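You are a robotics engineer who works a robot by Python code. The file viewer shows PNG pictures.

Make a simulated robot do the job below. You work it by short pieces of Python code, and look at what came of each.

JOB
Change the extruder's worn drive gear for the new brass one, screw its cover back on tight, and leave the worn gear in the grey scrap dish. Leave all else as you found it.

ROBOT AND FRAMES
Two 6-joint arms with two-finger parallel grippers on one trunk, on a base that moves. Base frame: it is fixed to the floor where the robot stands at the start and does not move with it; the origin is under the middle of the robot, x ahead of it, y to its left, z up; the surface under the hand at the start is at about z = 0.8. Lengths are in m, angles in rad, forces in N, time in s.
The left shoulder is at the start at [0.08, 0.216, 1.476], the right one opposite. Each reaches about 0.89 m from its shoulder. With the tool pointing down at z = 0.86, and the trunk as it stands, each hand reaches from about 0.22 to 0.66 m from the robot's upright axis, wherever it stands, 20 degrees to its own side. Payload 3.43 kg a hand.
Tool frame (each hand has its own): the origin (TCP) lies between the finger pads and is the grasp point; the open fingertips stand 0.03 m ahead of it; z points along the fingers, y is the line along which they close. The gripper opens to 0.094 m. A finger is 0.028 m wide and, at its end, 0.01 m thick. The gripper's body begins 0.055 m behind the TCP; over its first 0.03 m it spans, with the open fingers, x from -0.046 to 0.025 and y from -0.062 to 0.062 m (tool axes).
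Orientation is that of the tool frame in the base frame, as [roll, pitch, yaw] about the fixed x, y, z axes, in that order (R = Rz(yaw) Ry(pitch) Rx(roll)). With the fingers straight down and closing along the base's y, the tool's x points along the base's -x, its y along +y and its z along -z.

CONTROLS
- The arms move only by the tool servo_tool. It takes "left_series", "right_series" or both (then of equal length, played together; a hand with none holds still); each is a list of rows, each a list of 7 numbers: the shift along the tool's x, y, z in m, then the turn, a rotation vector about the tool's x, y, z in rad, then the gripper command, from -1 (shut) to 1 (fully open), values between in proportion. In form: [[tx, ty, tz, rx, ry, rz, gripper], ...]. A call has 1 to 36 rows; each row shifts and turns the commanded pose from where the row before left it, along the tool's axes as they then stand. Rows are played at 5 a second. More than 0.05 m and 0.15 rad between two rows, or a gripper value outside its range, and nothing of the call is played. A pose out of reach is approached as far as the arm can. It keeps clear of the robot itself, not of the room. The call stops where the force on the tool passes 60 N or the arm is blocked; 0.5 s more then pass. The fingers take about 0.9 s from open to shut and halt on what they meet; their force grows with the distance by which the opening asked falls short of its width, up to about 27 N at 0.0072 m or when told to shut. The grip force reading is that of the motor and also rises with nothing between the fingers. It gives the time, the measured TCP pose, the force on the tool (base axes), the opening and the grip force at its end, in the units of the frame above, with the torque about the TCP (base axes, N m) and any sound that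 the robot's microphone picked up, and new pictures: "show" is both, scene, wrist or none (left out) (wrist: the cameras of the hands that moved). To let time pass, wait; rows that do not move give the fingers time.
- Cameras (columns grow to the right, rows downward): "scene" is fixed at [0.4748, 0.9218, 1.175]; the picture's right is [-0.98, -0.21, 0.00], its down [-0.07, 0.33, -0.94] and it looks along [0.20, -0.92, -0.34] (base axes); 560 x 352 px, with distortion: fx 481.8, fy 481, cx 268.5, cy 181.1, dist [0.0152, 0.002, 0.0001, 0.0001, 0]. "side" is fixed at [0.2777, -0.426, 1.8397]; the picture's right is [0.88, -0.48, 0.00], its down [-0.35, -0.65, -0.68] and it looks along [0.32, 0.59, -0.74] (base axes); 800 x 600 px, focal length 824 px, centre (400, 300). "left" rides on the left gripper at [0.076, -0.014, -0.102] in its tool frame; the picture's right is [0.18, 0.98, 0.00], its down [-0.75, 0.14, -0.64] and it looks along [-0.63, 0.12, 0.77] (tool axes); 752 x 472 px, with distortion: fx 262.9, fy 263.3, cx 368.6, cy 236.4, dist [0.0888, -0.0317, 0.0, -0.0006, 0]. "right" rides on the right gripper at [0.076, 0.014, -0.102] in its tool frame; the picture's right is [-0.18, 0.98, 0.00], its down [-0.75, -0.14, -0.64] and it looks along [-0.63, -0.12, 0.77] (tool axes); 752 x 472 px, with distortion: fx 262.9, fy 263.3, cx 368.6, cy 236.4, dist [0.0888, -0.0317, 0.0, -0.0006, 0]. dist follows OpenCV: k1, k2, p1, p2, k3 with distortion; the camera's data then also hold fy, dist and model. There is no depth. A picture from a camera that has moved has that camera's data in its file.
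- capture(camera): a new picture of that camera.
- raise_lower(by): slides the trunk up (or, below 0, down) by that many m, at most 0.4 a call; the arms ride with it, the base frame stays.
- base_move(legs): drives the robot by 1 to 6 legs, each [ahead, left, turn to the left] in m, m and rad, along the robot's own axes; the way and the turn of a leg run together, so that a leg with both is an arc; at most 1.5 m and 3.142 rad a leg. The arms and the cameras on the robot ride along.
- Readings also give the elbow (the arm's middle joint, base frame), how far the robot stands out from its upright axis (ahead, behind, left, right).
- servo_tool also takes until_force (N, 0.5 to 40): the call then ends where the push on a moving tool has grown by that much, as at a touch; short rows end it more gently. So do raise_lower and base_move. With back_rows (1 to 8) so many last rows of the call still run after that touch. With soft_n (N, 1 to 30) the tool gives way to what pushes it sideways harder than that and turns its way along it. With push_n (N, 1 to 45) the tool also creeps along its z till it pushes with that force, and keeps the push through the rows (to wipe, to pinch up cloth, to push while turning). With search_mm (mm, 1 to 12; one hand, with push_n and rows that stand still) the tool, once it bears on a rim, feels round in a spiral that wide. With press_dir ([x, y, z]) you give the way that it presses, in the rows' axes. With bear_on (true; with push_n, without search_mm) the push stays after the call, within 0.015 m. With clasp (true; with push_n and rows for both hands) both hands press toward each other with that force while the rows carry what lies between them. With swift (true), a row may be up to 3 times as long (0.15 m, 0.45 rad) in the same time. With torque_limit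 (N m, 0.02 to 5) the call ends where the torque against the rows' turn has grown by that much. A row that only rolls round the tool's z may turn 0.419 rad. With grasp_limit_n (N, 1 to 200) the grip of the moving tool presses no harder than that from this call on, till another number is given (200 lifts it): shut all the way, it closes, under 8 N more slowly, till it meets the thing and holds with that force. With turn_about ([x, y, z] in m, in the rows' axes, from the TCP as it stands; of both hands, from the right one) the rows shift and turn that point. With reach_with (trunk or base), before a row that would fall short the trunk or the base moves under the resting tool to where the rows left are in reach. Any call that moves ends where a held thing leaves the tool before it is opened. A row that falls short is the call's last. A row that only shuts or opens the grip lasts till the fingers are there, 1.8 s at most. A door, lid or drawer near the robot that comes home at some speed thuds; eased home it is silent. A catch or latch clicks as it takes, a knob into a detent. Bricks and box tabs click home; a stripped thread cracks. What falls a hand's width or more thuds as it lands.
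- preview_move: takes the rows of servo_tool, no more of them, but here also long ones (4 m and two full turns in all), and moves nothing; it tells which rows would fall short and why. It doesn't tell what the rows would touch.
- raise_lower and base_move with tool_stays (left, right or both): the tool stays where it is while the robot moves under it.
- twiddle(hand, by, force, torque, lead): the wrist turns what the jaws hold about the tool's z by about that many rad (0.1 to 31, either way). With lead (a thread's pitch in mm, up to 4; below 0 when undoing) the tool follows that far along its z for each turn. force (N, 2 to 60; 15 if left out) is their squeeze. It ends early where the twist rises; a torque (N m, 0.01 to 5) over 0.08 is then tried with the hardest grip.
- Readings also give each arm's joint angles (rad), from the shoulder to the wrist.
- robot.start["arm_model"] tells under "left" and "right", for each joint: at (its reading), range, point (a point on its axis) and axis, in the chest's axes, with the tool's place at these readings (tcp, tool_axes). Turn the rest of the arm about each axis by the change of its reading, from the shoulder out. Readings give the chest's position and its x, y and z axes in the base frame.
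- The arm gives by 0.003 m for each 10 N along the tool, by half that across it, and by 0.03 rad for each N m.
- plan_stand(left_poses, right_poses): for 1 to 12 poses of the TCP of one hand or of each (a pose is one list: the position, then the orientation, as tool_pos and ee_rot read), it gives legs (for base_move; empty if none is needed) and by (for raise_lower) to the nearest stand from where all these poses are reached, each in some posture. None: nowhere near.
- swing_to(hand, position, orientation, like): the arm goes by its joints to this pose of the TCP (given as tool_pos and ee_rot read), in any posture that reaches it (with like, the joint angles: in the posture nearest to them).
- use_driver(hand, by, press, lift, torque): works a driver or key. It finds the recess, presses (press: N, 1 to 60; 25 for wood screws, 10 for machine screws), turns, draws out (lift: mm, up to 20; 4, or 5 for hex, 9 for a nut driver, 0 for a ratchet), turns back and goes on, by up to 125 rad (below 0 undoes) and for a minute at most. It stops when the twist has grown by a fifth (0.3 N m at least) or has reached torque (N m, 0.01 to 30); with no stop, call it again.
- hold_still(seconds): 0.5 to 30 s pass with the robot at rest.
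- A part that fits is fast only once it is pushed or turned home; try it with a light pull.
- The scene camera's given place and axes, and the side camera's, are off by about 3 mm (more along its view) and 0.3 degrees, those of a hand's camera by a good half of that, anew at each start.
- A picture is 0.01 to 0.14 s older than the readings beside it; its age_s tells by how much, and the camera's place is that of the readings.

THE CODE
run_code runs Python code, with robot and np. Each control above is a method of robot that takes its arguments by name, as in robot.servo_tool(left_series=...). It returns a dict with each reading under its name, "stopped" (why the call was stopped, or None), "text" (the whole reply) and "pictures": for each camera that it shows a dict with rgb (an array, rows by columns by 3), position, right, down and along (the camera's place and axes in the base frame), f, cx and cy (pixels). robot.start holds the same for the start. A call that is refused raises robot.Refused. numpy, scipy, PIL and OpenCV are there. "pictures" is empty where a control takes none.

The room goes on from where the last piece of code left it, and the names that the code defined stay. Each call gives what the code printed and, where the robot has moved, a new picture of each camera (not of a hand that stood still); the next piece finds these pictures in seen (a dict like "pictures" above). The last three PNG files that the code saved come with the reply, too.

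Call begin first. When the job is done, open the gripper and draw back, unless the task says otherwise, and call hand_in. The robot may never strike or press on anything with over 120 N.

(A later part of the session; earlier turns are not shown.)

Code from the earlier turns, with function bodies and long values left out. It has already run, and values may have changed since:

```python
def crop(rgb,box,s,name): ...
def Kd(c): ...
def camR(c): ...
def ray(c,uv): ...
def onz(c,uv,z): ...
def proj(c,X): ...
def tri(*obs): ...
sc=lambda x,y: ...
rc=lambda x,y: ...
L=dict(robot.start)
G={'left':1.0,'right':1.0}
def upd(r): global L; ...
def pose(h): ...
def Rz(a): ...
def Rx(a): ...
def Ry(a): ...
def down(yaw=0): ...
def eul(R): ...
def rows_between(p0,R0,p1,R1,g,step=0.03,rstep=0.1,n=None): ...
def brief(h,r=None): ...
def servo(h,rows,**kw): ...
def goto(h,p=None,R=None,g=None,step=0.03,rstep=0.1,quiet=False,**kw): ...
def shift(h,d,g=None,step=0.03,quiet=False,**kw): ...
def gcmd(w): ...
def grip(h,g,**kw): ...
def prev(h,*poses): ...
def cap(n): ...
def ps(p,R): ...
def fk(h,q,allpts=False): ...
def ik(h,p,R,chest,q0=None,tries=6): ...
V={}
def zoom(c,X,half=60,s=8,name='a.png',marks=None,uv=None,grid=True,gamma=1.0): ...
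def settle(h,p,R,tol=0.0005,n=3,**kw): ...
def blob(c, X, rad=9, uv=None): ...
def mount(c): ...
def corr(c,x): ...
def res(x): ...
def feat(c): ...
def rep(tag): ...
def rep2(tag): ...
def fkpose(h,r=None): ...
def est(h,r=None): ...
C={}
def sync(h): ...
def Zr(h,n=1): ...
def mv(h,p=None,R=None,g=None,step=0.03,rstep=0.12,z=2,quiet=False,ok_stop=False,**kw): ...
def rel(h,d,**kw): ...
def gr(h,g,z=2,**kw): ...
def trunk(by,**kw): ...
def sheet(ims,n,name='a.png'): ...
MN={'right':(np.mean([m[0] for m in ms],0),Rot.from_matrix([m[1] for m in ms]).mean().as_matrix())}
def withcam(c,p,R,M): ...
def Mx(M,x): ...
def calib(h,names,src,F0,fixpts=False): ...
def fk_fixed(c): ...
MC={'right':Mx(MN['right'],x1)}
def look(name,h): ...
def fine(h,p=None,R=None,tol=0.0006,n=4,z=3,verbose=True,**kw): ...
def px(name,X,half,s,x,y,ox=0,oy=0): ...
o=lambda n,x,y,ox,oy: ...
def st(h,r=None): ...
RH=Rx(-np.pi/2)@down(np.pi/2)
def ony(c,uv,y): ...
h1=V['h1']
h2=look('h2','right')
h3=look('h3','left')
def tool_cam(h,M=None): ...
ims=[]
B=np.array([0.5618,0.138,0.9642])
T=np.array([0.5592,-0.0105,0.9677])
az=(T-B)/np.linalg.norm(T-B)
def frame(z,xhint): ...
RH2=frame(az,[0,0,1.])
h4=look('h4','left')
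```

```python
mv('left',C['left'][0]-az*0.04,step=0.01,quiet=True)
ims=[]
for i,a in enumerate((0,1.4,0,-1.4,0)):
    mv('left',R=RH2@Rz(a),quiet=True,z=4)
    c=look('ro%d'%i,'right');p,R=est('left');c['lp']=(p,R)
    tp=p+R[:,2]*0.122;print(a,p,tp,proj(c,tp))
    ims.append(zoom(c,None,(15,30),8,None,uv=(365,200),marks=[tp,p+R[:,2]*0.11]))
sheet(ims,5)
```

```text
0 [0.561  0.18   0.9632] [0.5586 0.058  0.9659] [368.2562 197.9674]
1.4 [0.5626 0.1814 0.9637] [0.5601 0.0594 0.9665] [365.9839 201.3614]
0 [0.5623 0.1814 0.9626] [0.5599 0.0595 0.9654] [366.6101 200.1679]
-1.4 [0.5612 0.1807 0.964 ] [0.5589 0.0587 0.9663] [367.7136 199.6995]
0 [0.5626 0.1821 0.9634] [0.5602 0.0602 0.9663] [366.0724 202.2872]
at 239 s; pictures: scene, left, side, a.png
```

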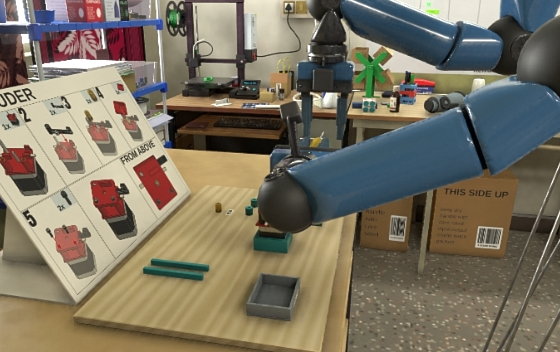

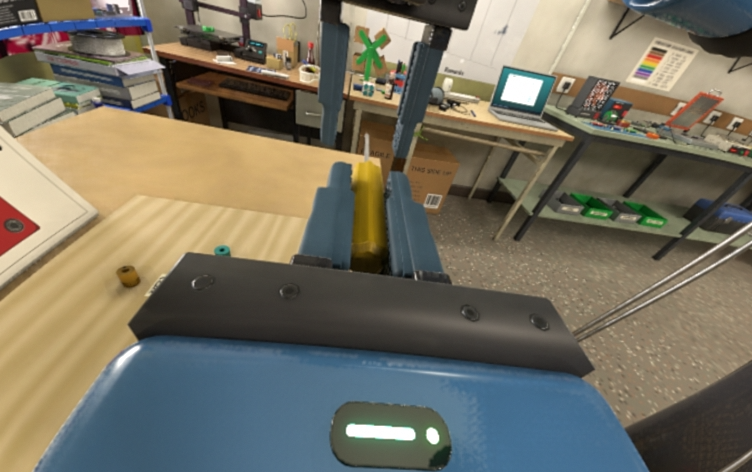

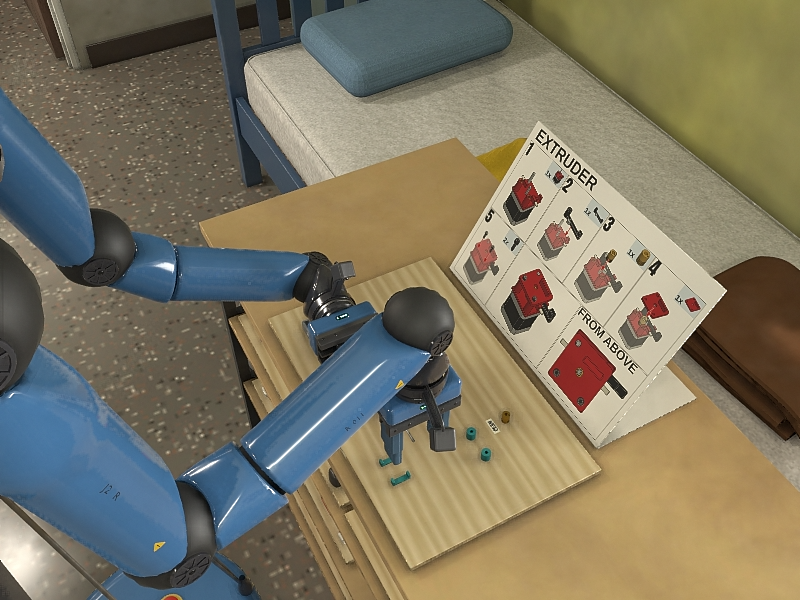

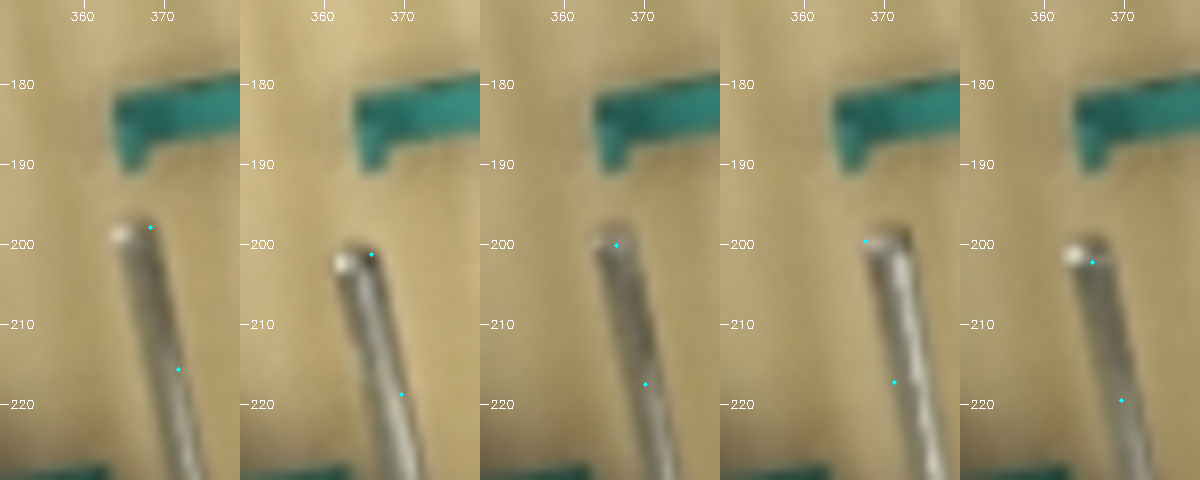

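```python
TIP=np.array([-0.001,0,0.122])
mv('right',[0.563,-0.04,0.985],quiet=True)
mv('left',[0.58,0.30,1.0],RH,quiet=True,step=0.02)
trunk(0.03)
print(L['trunk travel left (down, up)'])
ch=np.array(L['chest position'])
RV=Rx(0.52)@down(np.pi/2)
print(ik('left',np.array([0.604,0.224,1.03]),down(0.3),ch,tries=1),ik('right',np.array([0.605,0.11,0.92]),RV,ch,tries=1))
print(prev('left',([0.6,0.3,1.045],Rx(-0.7)@down(np.pi/2)),([0.604,0.26,1.04],down(np.pi/2)),([0.604,0.24,1.035],down(0))))
```

```text
left t 243.5 p [0.5797 0.3032 1.0303] cmd-p [ 0.3 -3.2 -0.3] rot [-1.508 -1.567  3.073] F [0.2, -0.2, -0.1] T [0.01, 0.01, 0.05] open 0.019 gf 26.8 stop None
right t 243.5 p [ 0.5591 -0.0371  1.0148] cmd-p [ 3.9 -2.9  0.2] rot [ 3.14   0.003 -1.573] F [0.3, 0.0, 0.3] T [-0.01, -0.01, -0.01] open 0.0497 gf 0.0 stop None
chest [0.1114, 0.2006, 1.5026]
[-0.838, 0.002]
[array([-0.4355,  0.301 ,  1.5977,  0.0002, -1.8989,  0.7356])] [array([-0.0561,  0.1748,  1.3406,  0.5206, -1.495 , -1.5495])]
every row is in reach
at 244 s; pictures: scene, right, left, side
```

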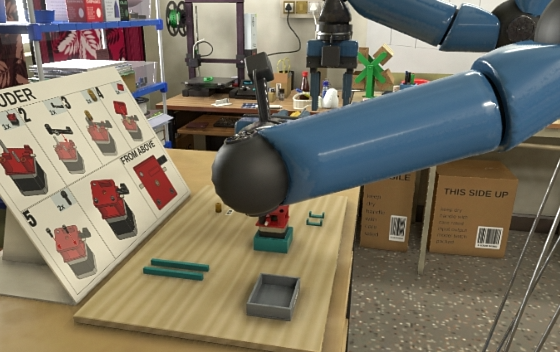

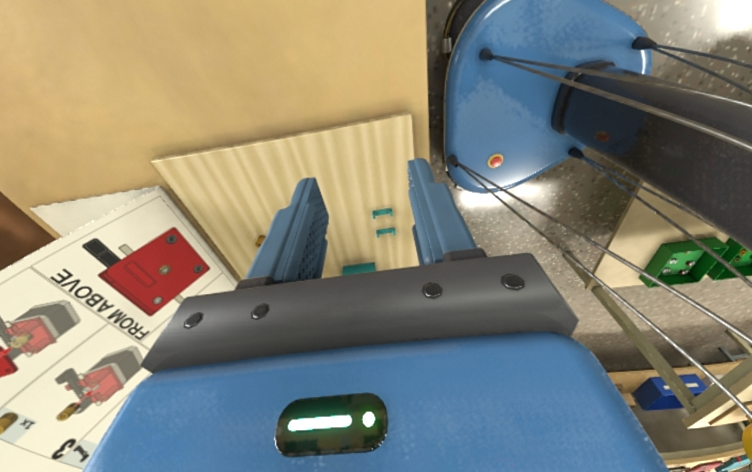

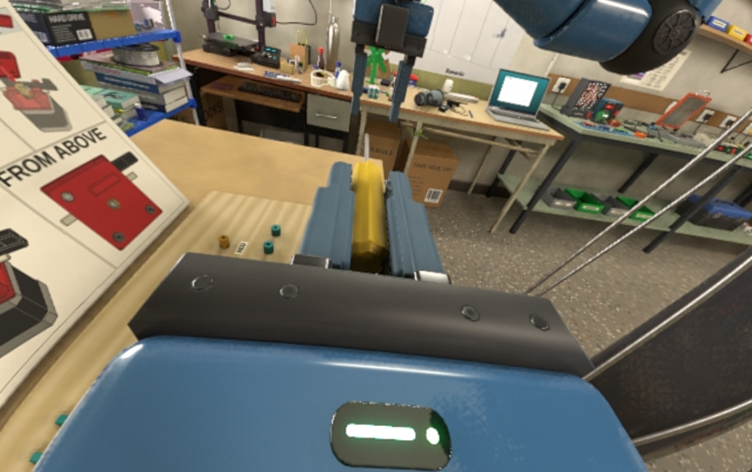

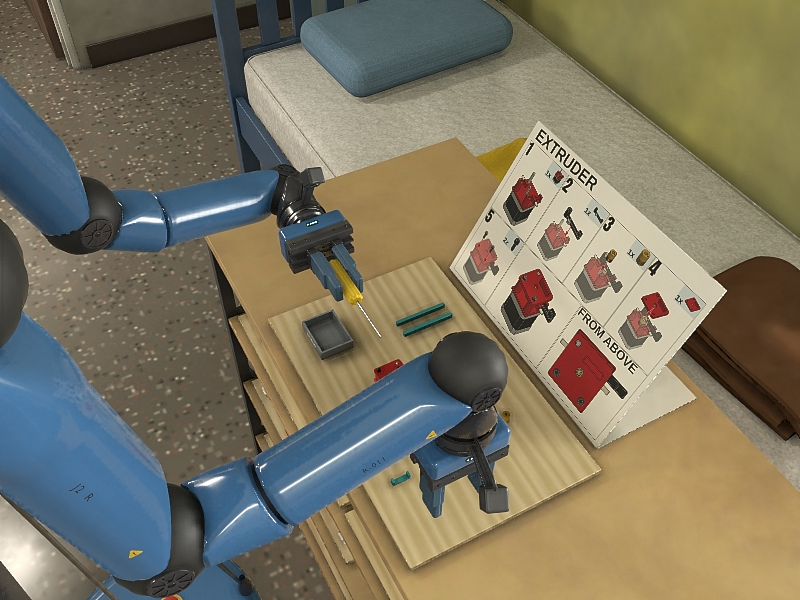

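```python
sync('left');sync('right')
mv('left',[0.6,0.3,1.045],Rx(-0.7)@down(np.pi/2),quiet=True)
mv('left',[0.604,0.26,1.04],down(np.pi/2),quiet=True)
fine('left',[0.6035,0.24,1.025],down(0))
mv('right',[0.605,0.04,0.95],RV,g=1,quiet=True)
fine('right',[0.605,0.115,0.918],RV)
def both(tag,X=None,half=(35,35),s=10,marks=False):
    a=look(tag+'l','left');b=look(tag+'r','right');p,R=est('left');tp=p+R@TIP
    X=tp if X is None else X
    m=[tp] if marks else None
    sheet([zoom(a,X,half,s,None,marks=m,gamma=0.8),zoom(b,X,half,s,None,marks=m,gamma=0.8)],2);print('tip',tp)
    return a,b
both('s0',[0.604,0.23,0.885],(40,45),8,True);
```

```text
left t 254.7 p [0.6031 0.2405 1.0255] cmd-p [ 0.4 -0.5 -0.5] rot [3.14  0.002 3.138] F [-0.8, -0.5, 0.1] T [-0.03, 0.02, 0.01] open 0.019 gf 26.5 stop None
right t 258.9 p [0.6046 0.1148 0.9178] cmd-p [0.4 0.2 0.2] rot [ 3.138  0.521 -1.567] F [0.3, -0.5, -1.0] T [0.02, 0.02, -0.02] open 0.0935 gf 0.0 stop None
tip [0.6044 0.2407 0.9035]
at 259 s; pictures: scene, right, left, side, a.png
```

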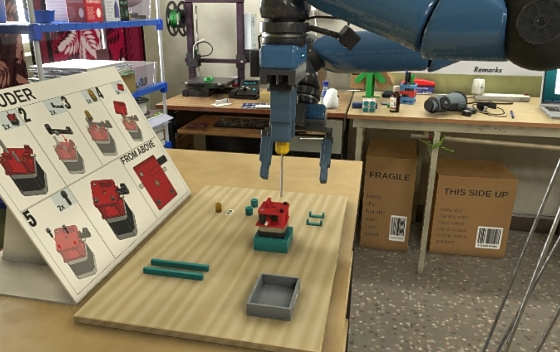

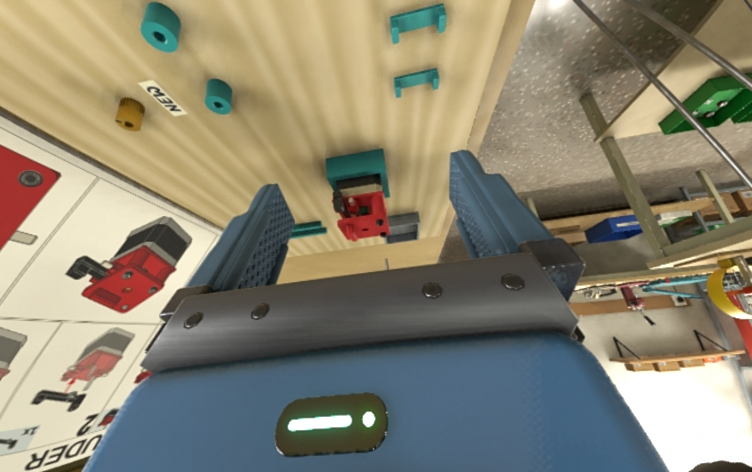

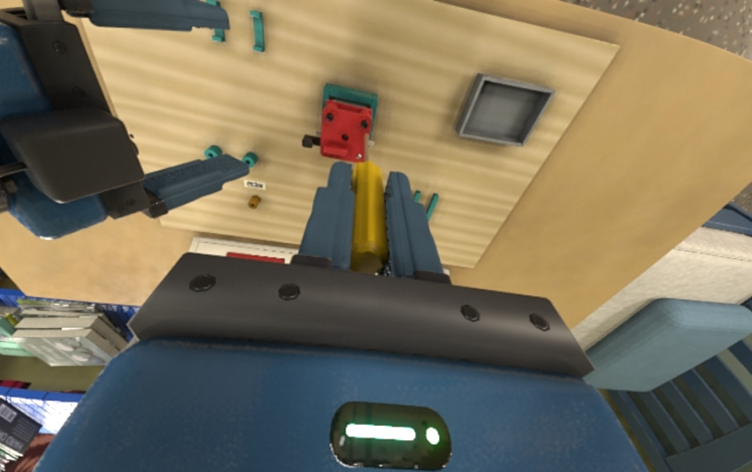

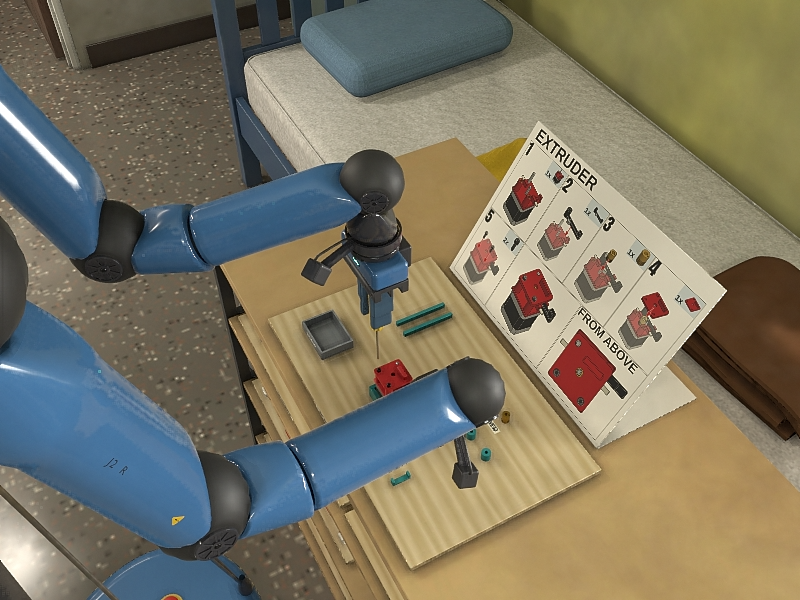

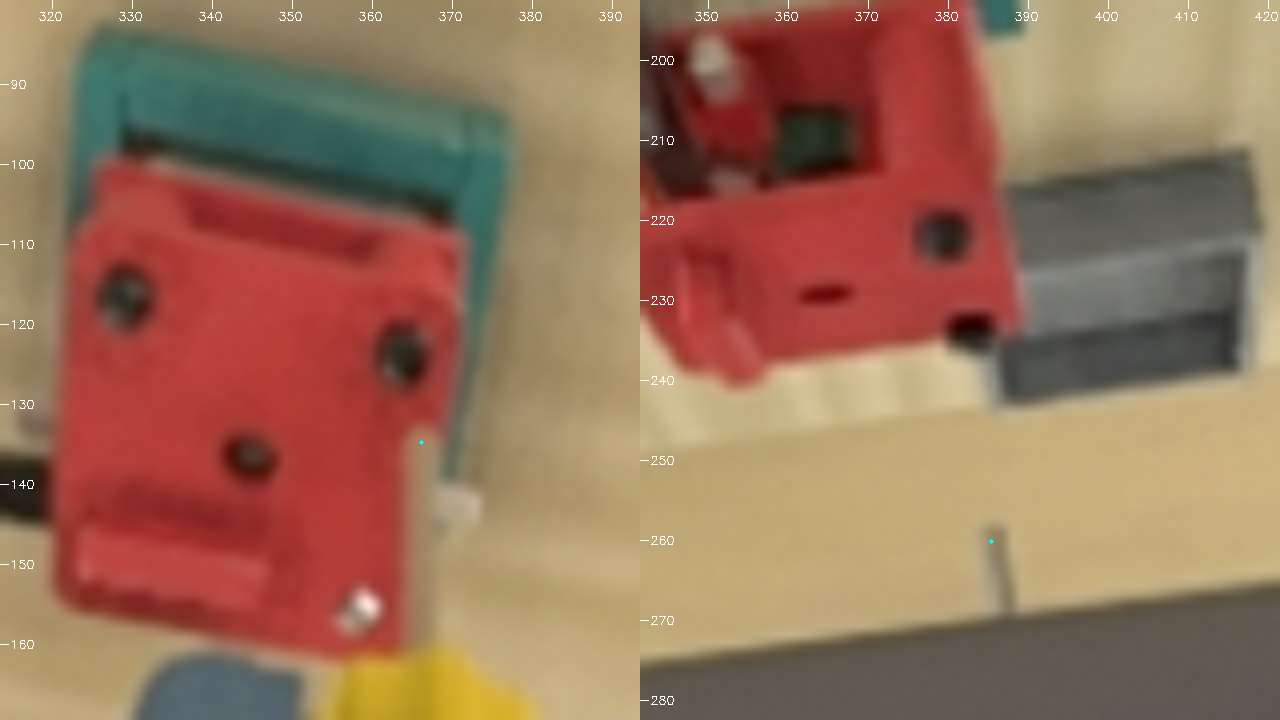

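```python
a,b=V['s0l'],V['s0r']
sL=tri((a,(364,124)),(b,(383,234)));sR=tri((a,(329,116.5)),(b,(379.3,222)));tp=tri((a,(366.3,133.3)),(b,(385.7,258.5)))
print(sL,sR,tp)
p,R=est('left');print('tip in tool',R.T@(tp[0]-p))
TIP=R.T@(tp[0]-p)
```

```text
(array([0.6039, 0.2385, 0.8778]), [0.39, 0.39]) (array([0.6036, 0.2071, 0.8781]), [0.15, 0.15]) (array([0.6038, 0.2407, 0.9019]), [0.12, 0.12])
tip in tool [-0.0005 -0.      0.1236]
at 259 s; pictures: none, as the robot has not moved
```

```python
SL=np.array([0.6039,0.2388,0.8795]);SR=np.array([0.6037,0.2075,0.8795])
def aim(S,dz=0.0055,yaw=0.0,**kw):
    R=down(yaw);fine('left',S+[0,0,dz]-R@TIP,R,**kw)
aim(SL)
both('s1',SL,(22,25),14,True);
```

```text
left t 262.4 p [0.6037 0.2384 1.009 ] cmd-p [-0.3  0.4 -0.4] rot [3.14  0.001 3.139] F [0.0, -0.9, -0.2] T [0.02, -0.02, -0.05] open 0.019 gf 26.2 stop None
tip [0.6043 0.2386 0.8854]
at 262 s; pictures: scene, left, side, a.png
```

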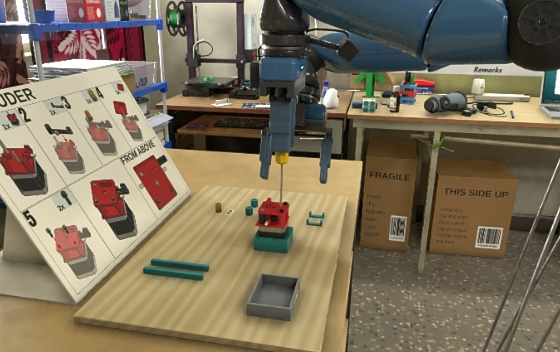

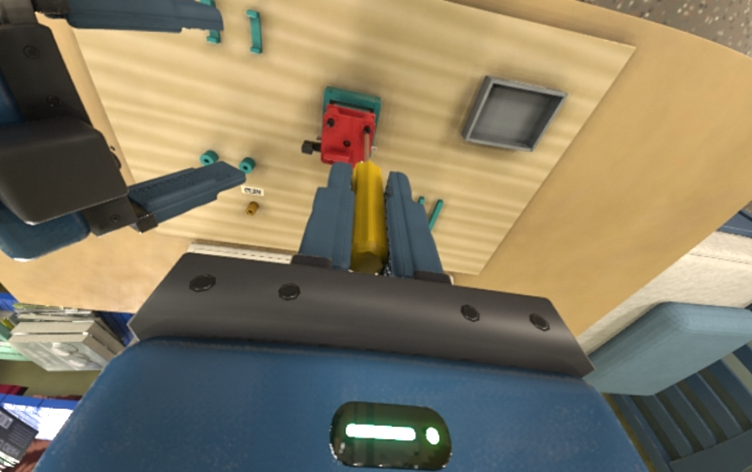

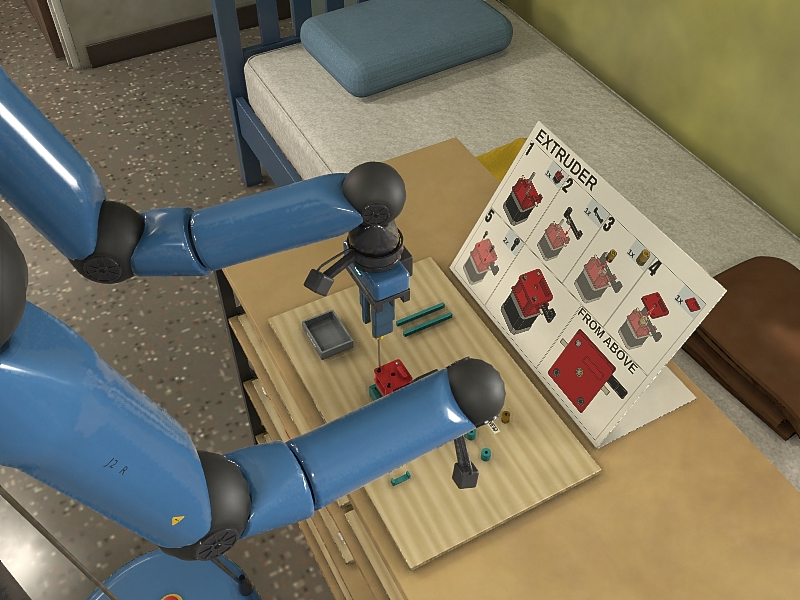

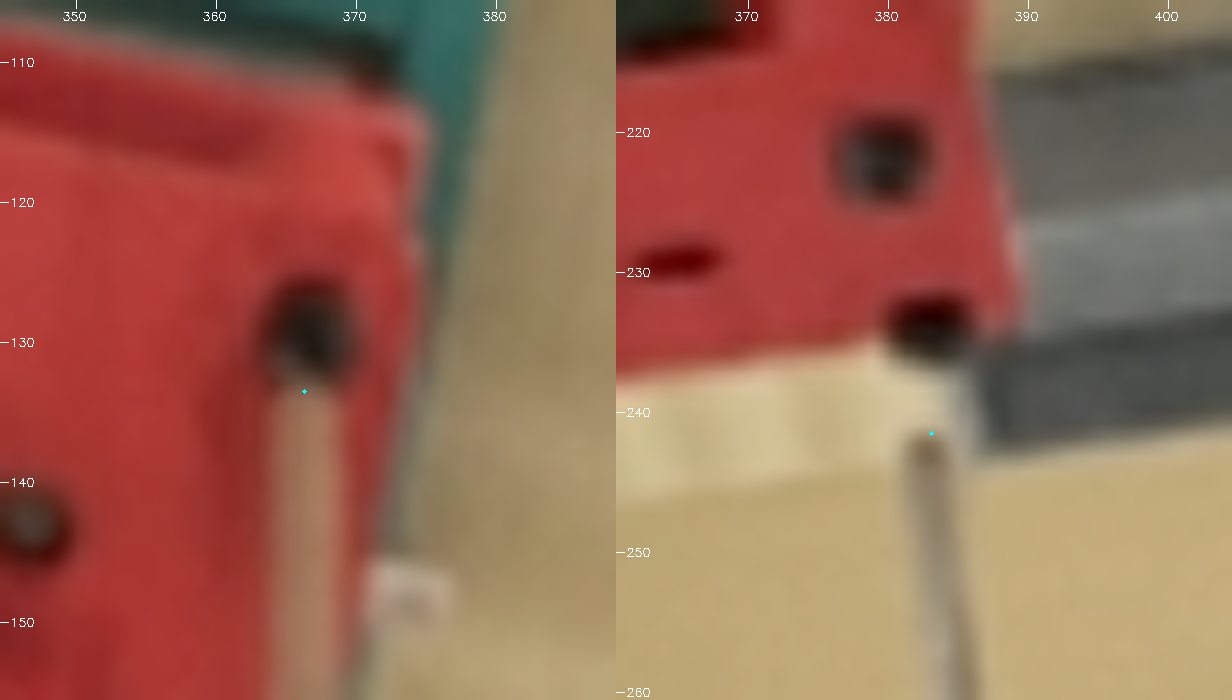

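```python
rel('left',[-0.0006,0,0],quiet=True)
r=upd(robot.use_driver(hand='left',by=-25,press=10,lift=5));sync('left');st('left',r);print(L['left_joint angles'])
both('s2',SL,(22,25),14,True);
```

```text
left t 325.8 p [0.6042 0.2387 1.001 ] cmd-p [0. 0. 0.] rot [-3.136 -0.017  2.16 ] F [0.3, 0.7, -1.1] T [-0.03, 0.04, 0.02] open 0.019 gf 26.2 stop the bit has found no recess
   > left_mean force: [0.2, -0.26, 3.47]
   > turned: 0.0
[-0.405, 0.274, 0.0, 1.543, -0.005, -1.834, -0.576]
tip [0.6027 0.2397 0.8774]
at 326 s; pictures: scene, left, side, a.png
```

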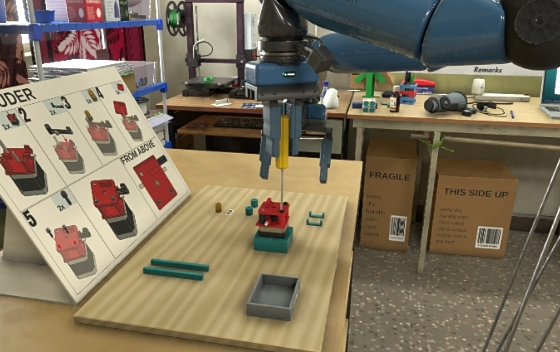

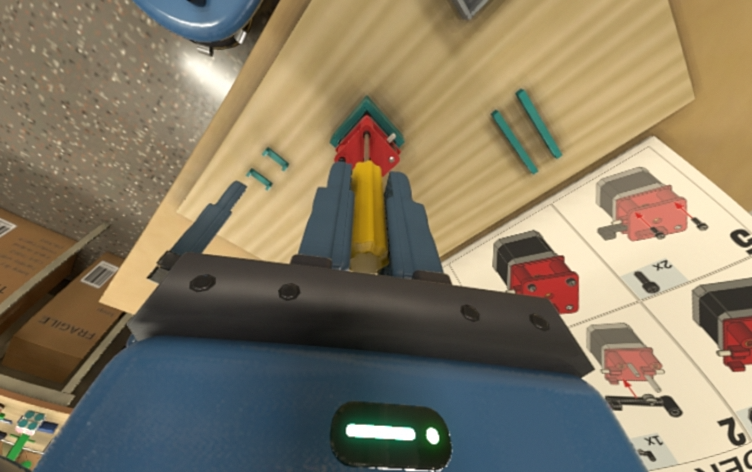

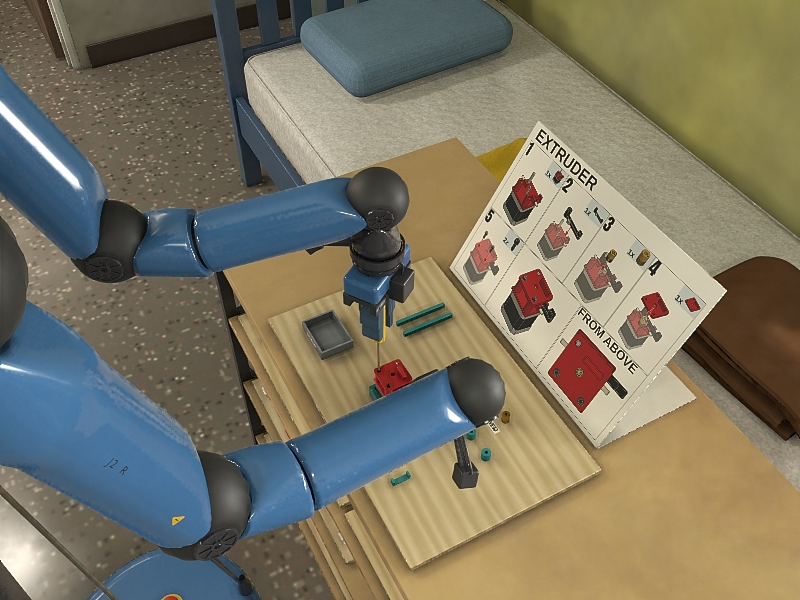

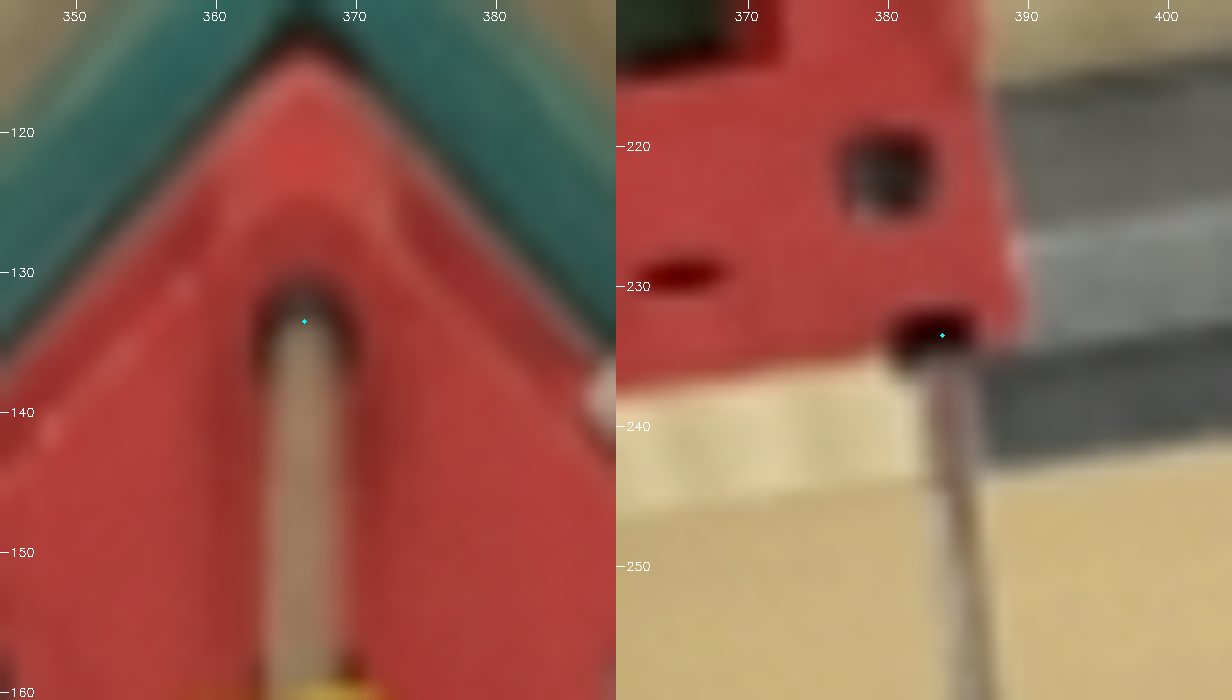

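```python
def tipnow():
    p,R=est('left');return p+R@TIP
def mf(h,t=0.6):
    r=upd(robot.hold_still(seconds=t));return np.array(r.get(h+'_mean force',r[h+'_wrist_force']))
print(mf('left'),tipnow())
r=rel('left',[0,0,-0.004],step=0.0005,until_force=4);print(mf('left'),tipnow())
both('s3',SL,(22,25),14,True);
```

```text
[-0.79  0.07 -1.74] [0.6041 0.2392 0.8783]
left t 327.9 p [0.6044 0.2382 1.0017] cmd-p [0. 0. 0.] rot [-3.14  -0.015  2.161] F [-0.2, -0.1, 0.3] T [0.04, -0.04, 0.01] open 0.019 gf 26.2 stop stopped in row 5 (left hand): the force on the tool changed by as much as was asked; the commanded pose now lies on the row's line, as far along as the tool got
   > stopped in row 5 (left hand): the force on the tool changed by as much as was asked; the commanded pose now lies on the row's line, as far along as the tool got
[0.59 0.2  1.01] [0.6031 0.2396 0.8776]
tip [0.6031 0.2396 0.8776]
at 328 s; pictures: scene, side, a.png
```

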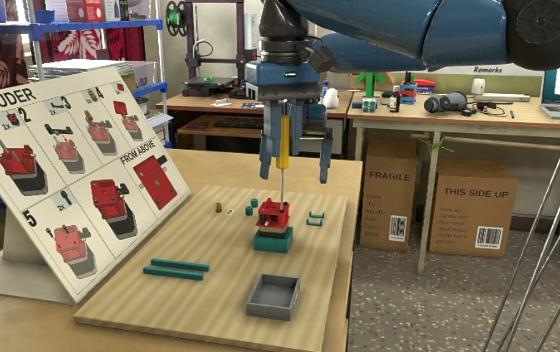

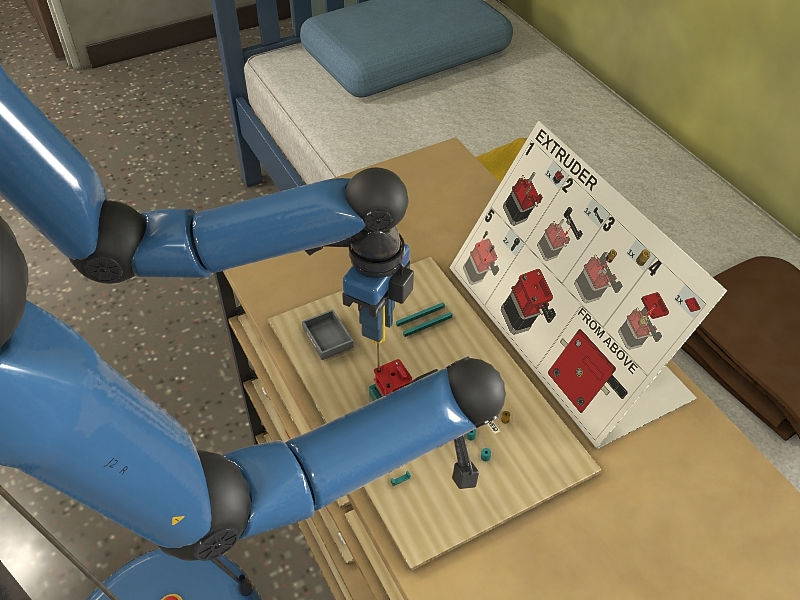

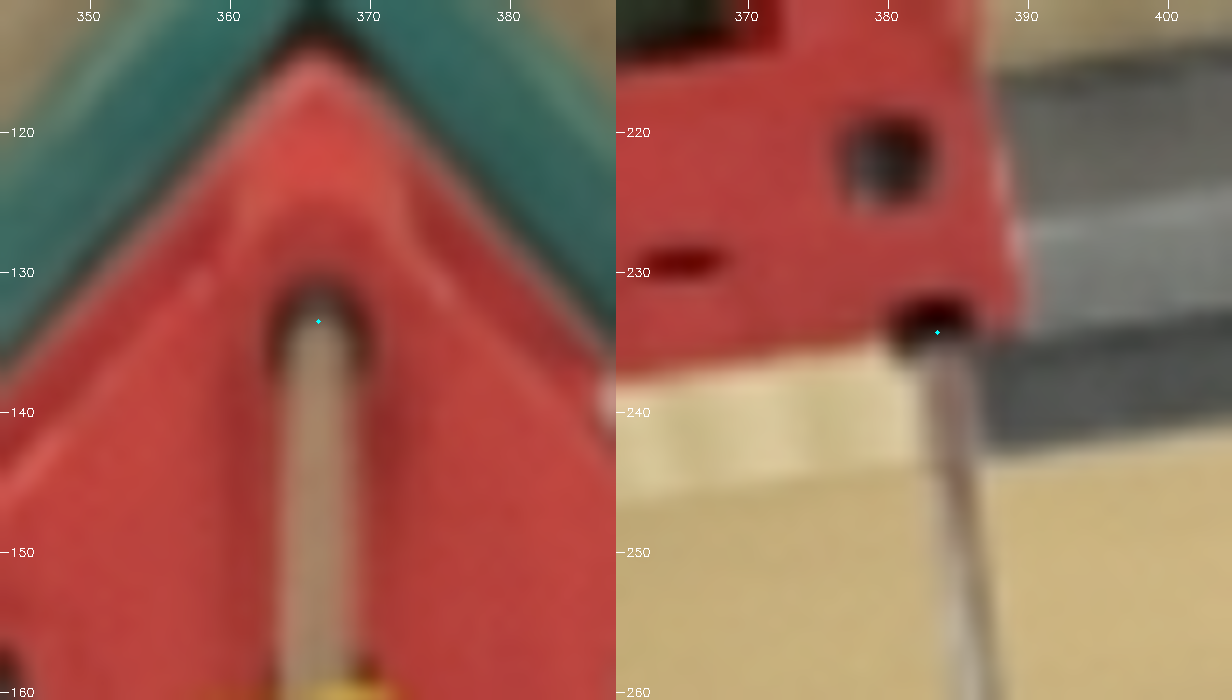

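```python
def raw(h,rows,**kw):
    r=servo(h,[list(map(float,x))+[float(G[h])] for x in rows],**kw);sync(h);st(h,r);return r
Z6=[0,0,0,0,0,0]
raw('left',[Z6]*8,push_n=8);print(tipnow())
for i in range(4):
    r=raw('left',[[0,0,0,0,0,-0.05]]*3+[Z6]*2,push_n=8);print(tipnow())
```

```text
left t 330.2 p [0.6037 0.239  1.001 ] cmd-p [0. 0. 0.] rot [ 3.138 -0.016  2.163] F [1.9, 0.1, 7.6] T [0.01, -0.1, 0.02] open 0.019 gf 26.6 stop None
   > left_mean force: [0.78, 0.95, 6.74]
[0.6032 0.2404 0.8774]
left t 331.4 p [0.6032 0.2394 1.0012] cmd-p [0. 0. 0.] rot [-3.137 -0.015  2.313] F [0.5, 0.5, 8.4] T [0.06, -0.01, -0.02] open 0.019 gf 26.7 stop None
   > left_mean force: [0.38, 0.37, 7.32]
[0.6018 0.24   0.8776]
left t 332.6 p [0.603  0.2391 1.0014] cmd-p [0. 0. 0.] rot [ 3.135 -0.011  2.463] F [0.6, 0.3, 7.5] T [0.01, -0.08, -0.04] open 0.019 gf 26.8 stop None
   > left_mean force: [0.19, 1.31, 8.04]
[0.6027 0.2403 0.8778]
left t 333.9 p [0.603  0.2386 1.0015] cmd-p [0. 0. 0.] rot [ 3.137 -0.018  2.606] F [-0.2, 0.1, 6.1] T [0.06, 0.1, -0.01] open 0.019 gf 26.8 stop None
   > left_mean force: [-0.38, 0.52, 7.31]
[0.6017 0.24   0.8779]
left t 335.1 p [0.6038 0.2377 1.0022] cmd-p [0. 0. 0.] rot [ 3.136 -0.014  2.758] F [-0.9, 0.7, 9.9] T [0.08, 0.1, -0.02] open 0.019 gf 26.4 stop None
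   > left_mean force: [-1.0, 0.79, 7.95]
[0.6029 0.2388 0.8786]
at 335 s; pictures: scene, left, side
```

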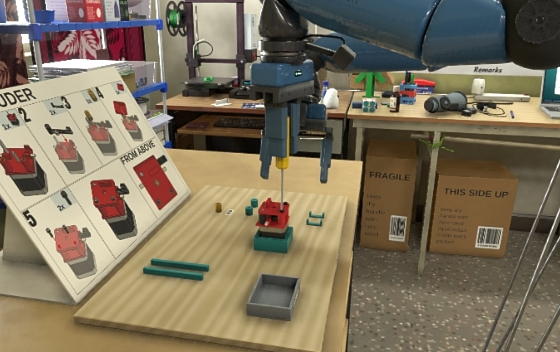

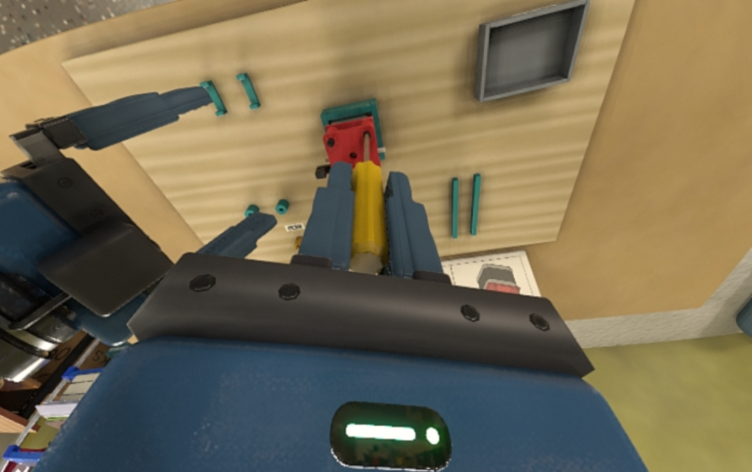

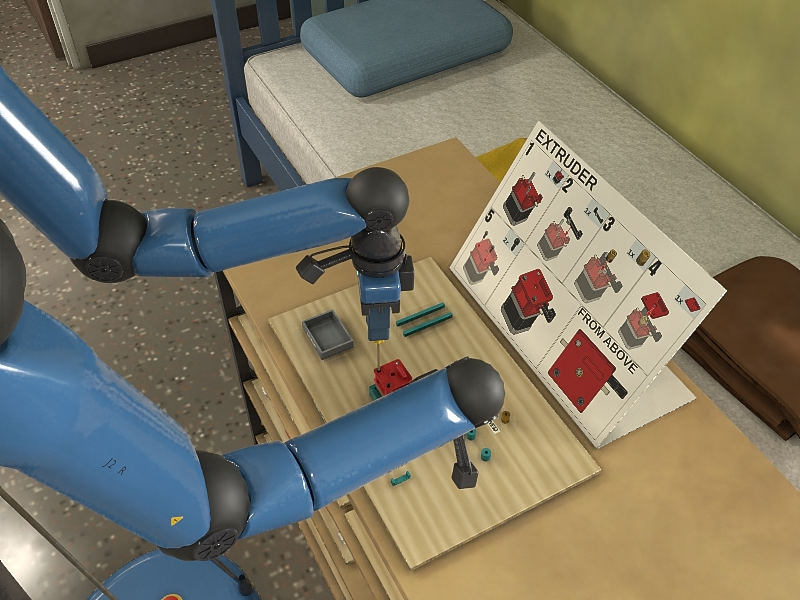

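```python
def touch(h,dz=0.012,f=2.5,step=0.001,quiet=True):
    p0,R0=C[h]
    r=servo(h,rows_between(p0,R0,p0-[0,0,dz],R0,G[h],step),until_force=f)
    if r['stopped']: sync(h)
    else: C[h]=(p0-[0,0,dz],R0)
    return r
rel('left',[0,0,0.008],step=0.002)
aim(SL,0.005)
both('s4',SL,(22,25),14,True)
for name,d in [('rim+x',[0.0028,0,0]),('cover',[0.008,-0.004,0]),('R rim',[0.0028,-0.0313,0])]:
    aim(SL+d,0.005,verbose=False)
    r=touch('left');print(name,tipnow(),mf('left'),tipnow(),bool(r['stopped']))
    rel('left',[0,0,0.007],step=0.003,quiet=True)
```

```text
left t 336.6 p [0.6033 0.2381 1.0048] cmd-p [ 0.5 -0.4  5.3] rot [ 3.136 -0.015  2.76 ] F [0.0, -0.4, -1.1] T [-0.04, -0.01, 0.0] open 0.019 gf 26.8 stop None
   > left_mean force: [-0.08, -0.3, -0.1]
Traceback (most recent call last):
  File "code38", line 8, in <module>
    rel('left',[0,0,0.008],step=0.002)
    ~~~^^^^^^^^^^^^^^^^^^^^^^^^^^^^^^^
  File "code13", line 34, in rel
    def rel(h,d,**kw): return mv(h,C[h][0]+np.array(d,float),**kw)
                              ~~^^^^^^^^^^^^^^^^^^^^^^^^^^^^^^^^^^
  File "code13", line 32, in mv
    if not r['stopped'] and not kw and np.linalg.norm(est(h)[0]-p)>0.005: raise RuntimeError('fell short')
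                                                                          ^^^^^^^^^^^^^^^^^^^^^^^^^^^^^^^^
RuntimeError: fell short
at 337 s; pictures: scene, left, side
```

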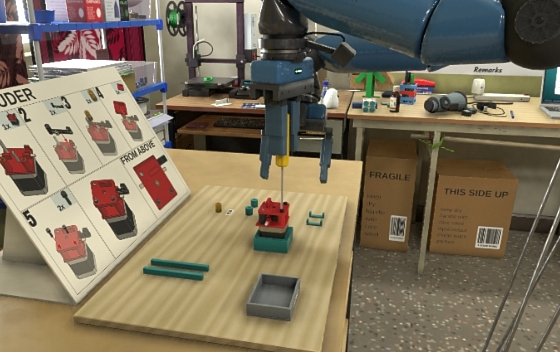

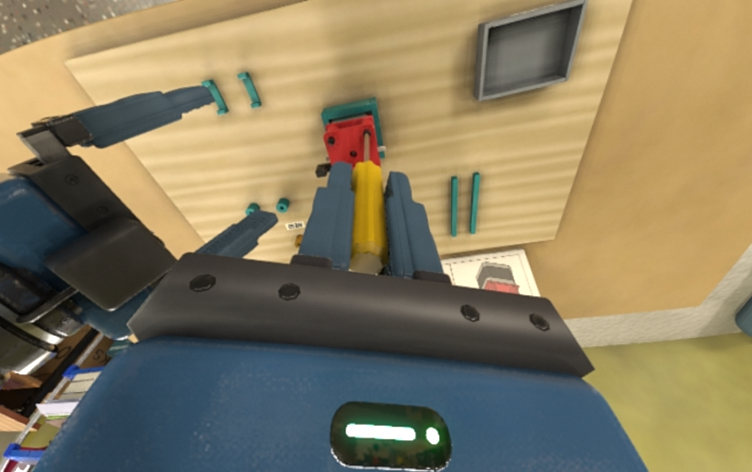

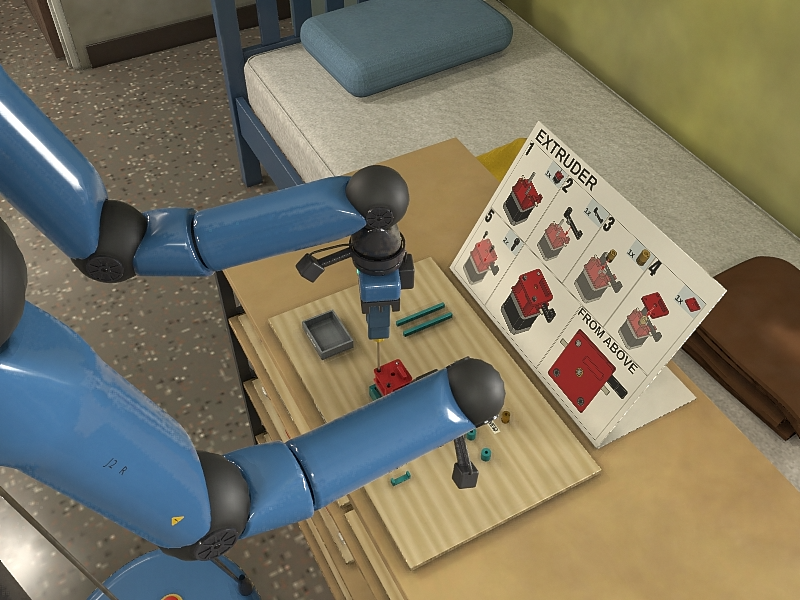

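```python
def up(h,dz,step=0.003):
    p0,R0=C[h]
    r=servo(h,rows_between(p0,R0,p0+[0,0,dz],R0,G[h],step)+Zr(h,2));sync(h)
    if r['stopped']: st(h,r);raise RuntimeError('stopped')
    return r
sync('left');up('left',0.004)
aim(SL,0.005)
both('s4',SL,(22,25),14,True)
for name,d in [('rim+x',[0.0028,0,0]),('cover',[0.008,-0.004,0]),('R rim',[0.0028,-0.0313,0])]:
    aim(SL+d,0.005,verbose=False)
    r=touch('left');print(name,tipnow(),mf('left'),tipnow(),bool(r['stopped']))
    up('left',0.009)
```

```text
left t 341.7 p [0.6038 0.2393 1.0077] cmd-p [-0.4 -0.5  0.4] rot [ 3.138 -0.002  3.139] F [1.0, -0.4, -1.2] T [-0.01, 0.02, 0.0] open 0.019 gf 26.6 stop None
tip [0.6041 0.2398 0.8841]
rim+x [0.6063 0.2388 0.8793] [-0.38 -0.1   0.98] [0.6069 0.2385 0.88  ] True
cover [0.6118 0.2327 0.8759] [-0.08  0.51  0.65] [0.6117 0.2326 0.8759] True
R rim [0.607  0.2078 0.8804] [-0.2   0.31  0.73] [0.6072 0.2079 0.8804] True
at 364 s; pictures: scene, left, side, a.png
```

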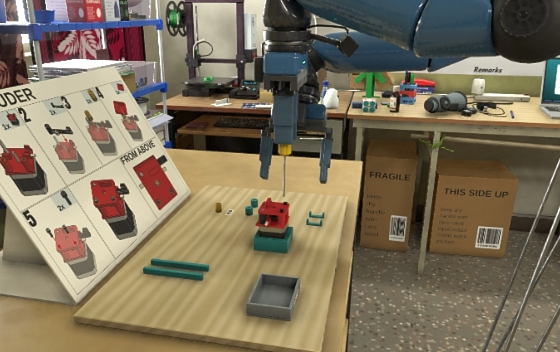

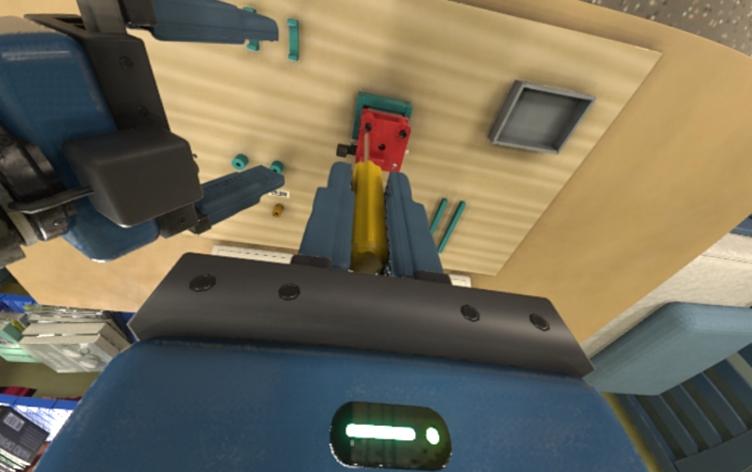

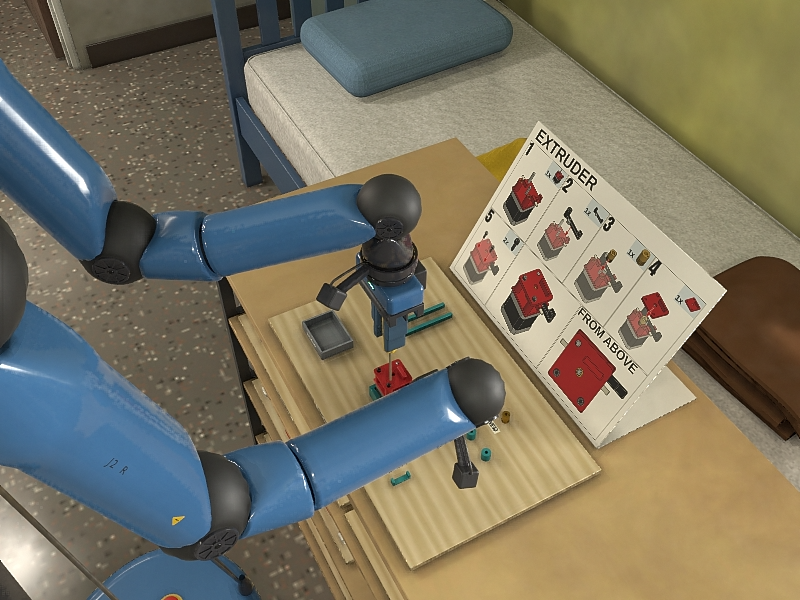

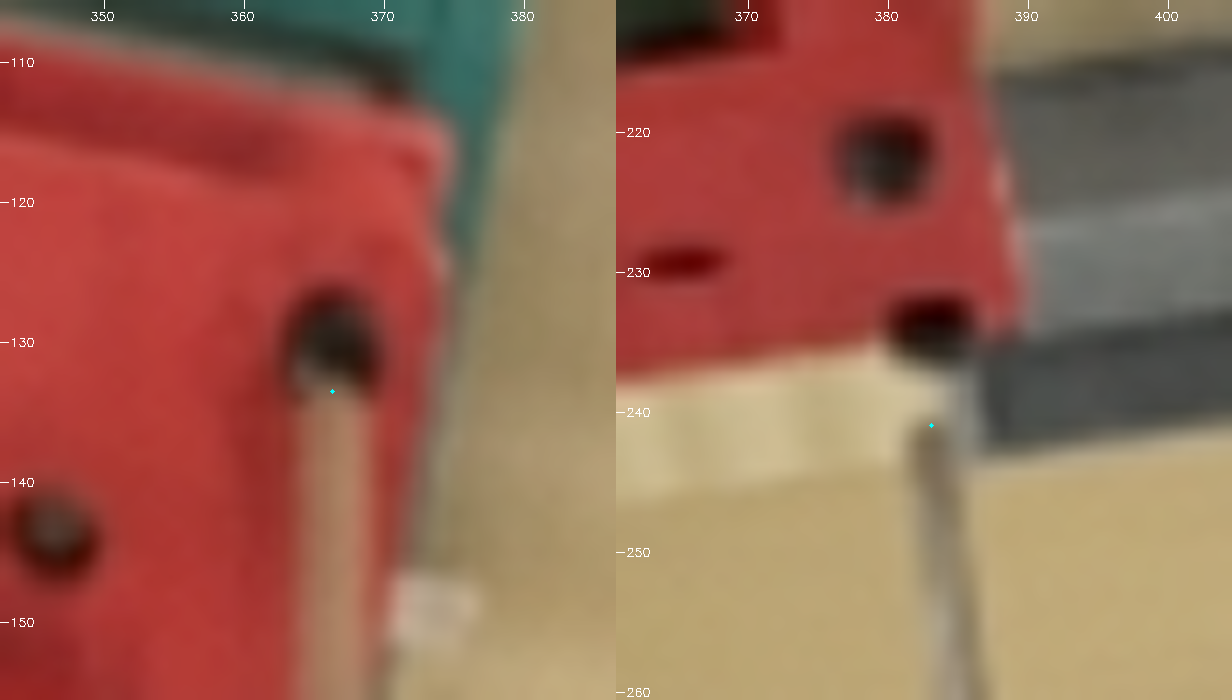

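```python
SL[2]=SR[2]=0.880
mv('right',[0.605,0.09,0.922],RV,quiet=True)
aim(SR+[-0.0003,0,0],0.003,tol=0.0005)
r=touch('left');print(tipnow(),mf('left'))
raw('left',[Z6]*5,push_n=6);print(tipnow())
for i in range(14):
    r=servo('left',[[0,0,0,0,0,-0.04,-1.]]*2+Zr('left',1),push_n=6);print(i,tipnow(),L['left_wrist_force'],L['left_torque'],L['left_joint angles'][6],r['stopped'],[l for l in r['text'].split('\n') if 'sound' in l or 'heard' in l])
sync('left')
both('s5',SR,(22,25),14,True);
```

```text
left t 370.5 p [0.6037 0.2082 1.0067] cmd-p [-0.8 -0.6 -0.1] rot [ 3.137 -0.003  3.139] F [-1.0, 0.3, -0.6] T [0.0, 0.01, 0.03] open 0.019 gf 26.1 stop None
[0.6022 0.2094 0.8769] [-0.23 -0.89  0.55]
left t 374.7 p [0.6012 0.2089 1.0005] cmd-p [0. 0. 0.] rot [ 3.141 -0.004  3.139] F [0.0, -1.5, 6.2] T [-0.15, 0.1, -0.02] open 0.019 gf 26.9 stop None
   > left_mean force: [-0.35, -1.01, 4.7]
[0.6012 0.2089 0.8769]
0 [0.6026 0.2082 0.878 ] [0.0, -0.8, 4.7] [-0.12, 0.06, 0.0] 0.539 None []
1 [0.6017 0.2088 0.8772] [-1.0, -0.7, 5.3] [-0.17, 0.06, -0.03] 0.621 None []
2 [0.6025 0.2083 0.8777] [-0.2, -1.5, 5.1] [-0.11, 0.05, 0.0] 0.703 None []
3 [0.6027 0.2076 0.8779] [-0.3, -1.7, 6.7] [-0.17, 0.06, 0.02] 0.775 None []
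4 [0.6021 0.208  0.8777] [-0.7, -2.4, 5.9] [-0.13, 0.05, 0.01] 0.862 None []
5 [0.6015 0.2084 0.8772] [0.3, -1.3, 4.9] [-0.21, 0.04, -0.01] 0.941 None []
6 [0.602  0.2077 0.8772] [-1.0, -0.9, 6.8] [-0.24, 0.01, -0.06] 1.018 None []
7 [0.6022 0.2079 0.8776] [-0.2, -1.3, 6.0] [-0.21, 0.03, -0.01] 1.101 None []
8 [0.603  0.2079 0.8778] [-0.6, -1.9, 6.0] [-0.19, 0.09, 0.01] 1.176 None []
9 [0.6032 0.2077 0.8781] [-0.1, -2.2, 7.0] [-0.21, 0.06, -0.06] 1.26 None []
10 [0.6023 0.2082 0.8776] [0.3, -2.0, 4.4] [-0.18, 0.02, 0.02] 1.344 None []
11 [0.6025 0.2071 0.8777] [-0.2, -2.2, 5.0] [-0.23, 0.06, 0.0] 1.415 None []
12 [0.6028 0.208  0.8779] [0.1, -2.6, 5.9] [-0.33, 0.01, 0.0] 1.496 None []
13 [0.6029 0.2081 0.8776] [0.1, -3.4, 5.6] [-0.28, 0.0, -0.03] 1.574 None []
tip [0.6029 0.2081 0.8776]
at 387 s; pictures: scene, right, left, side, a.png
```

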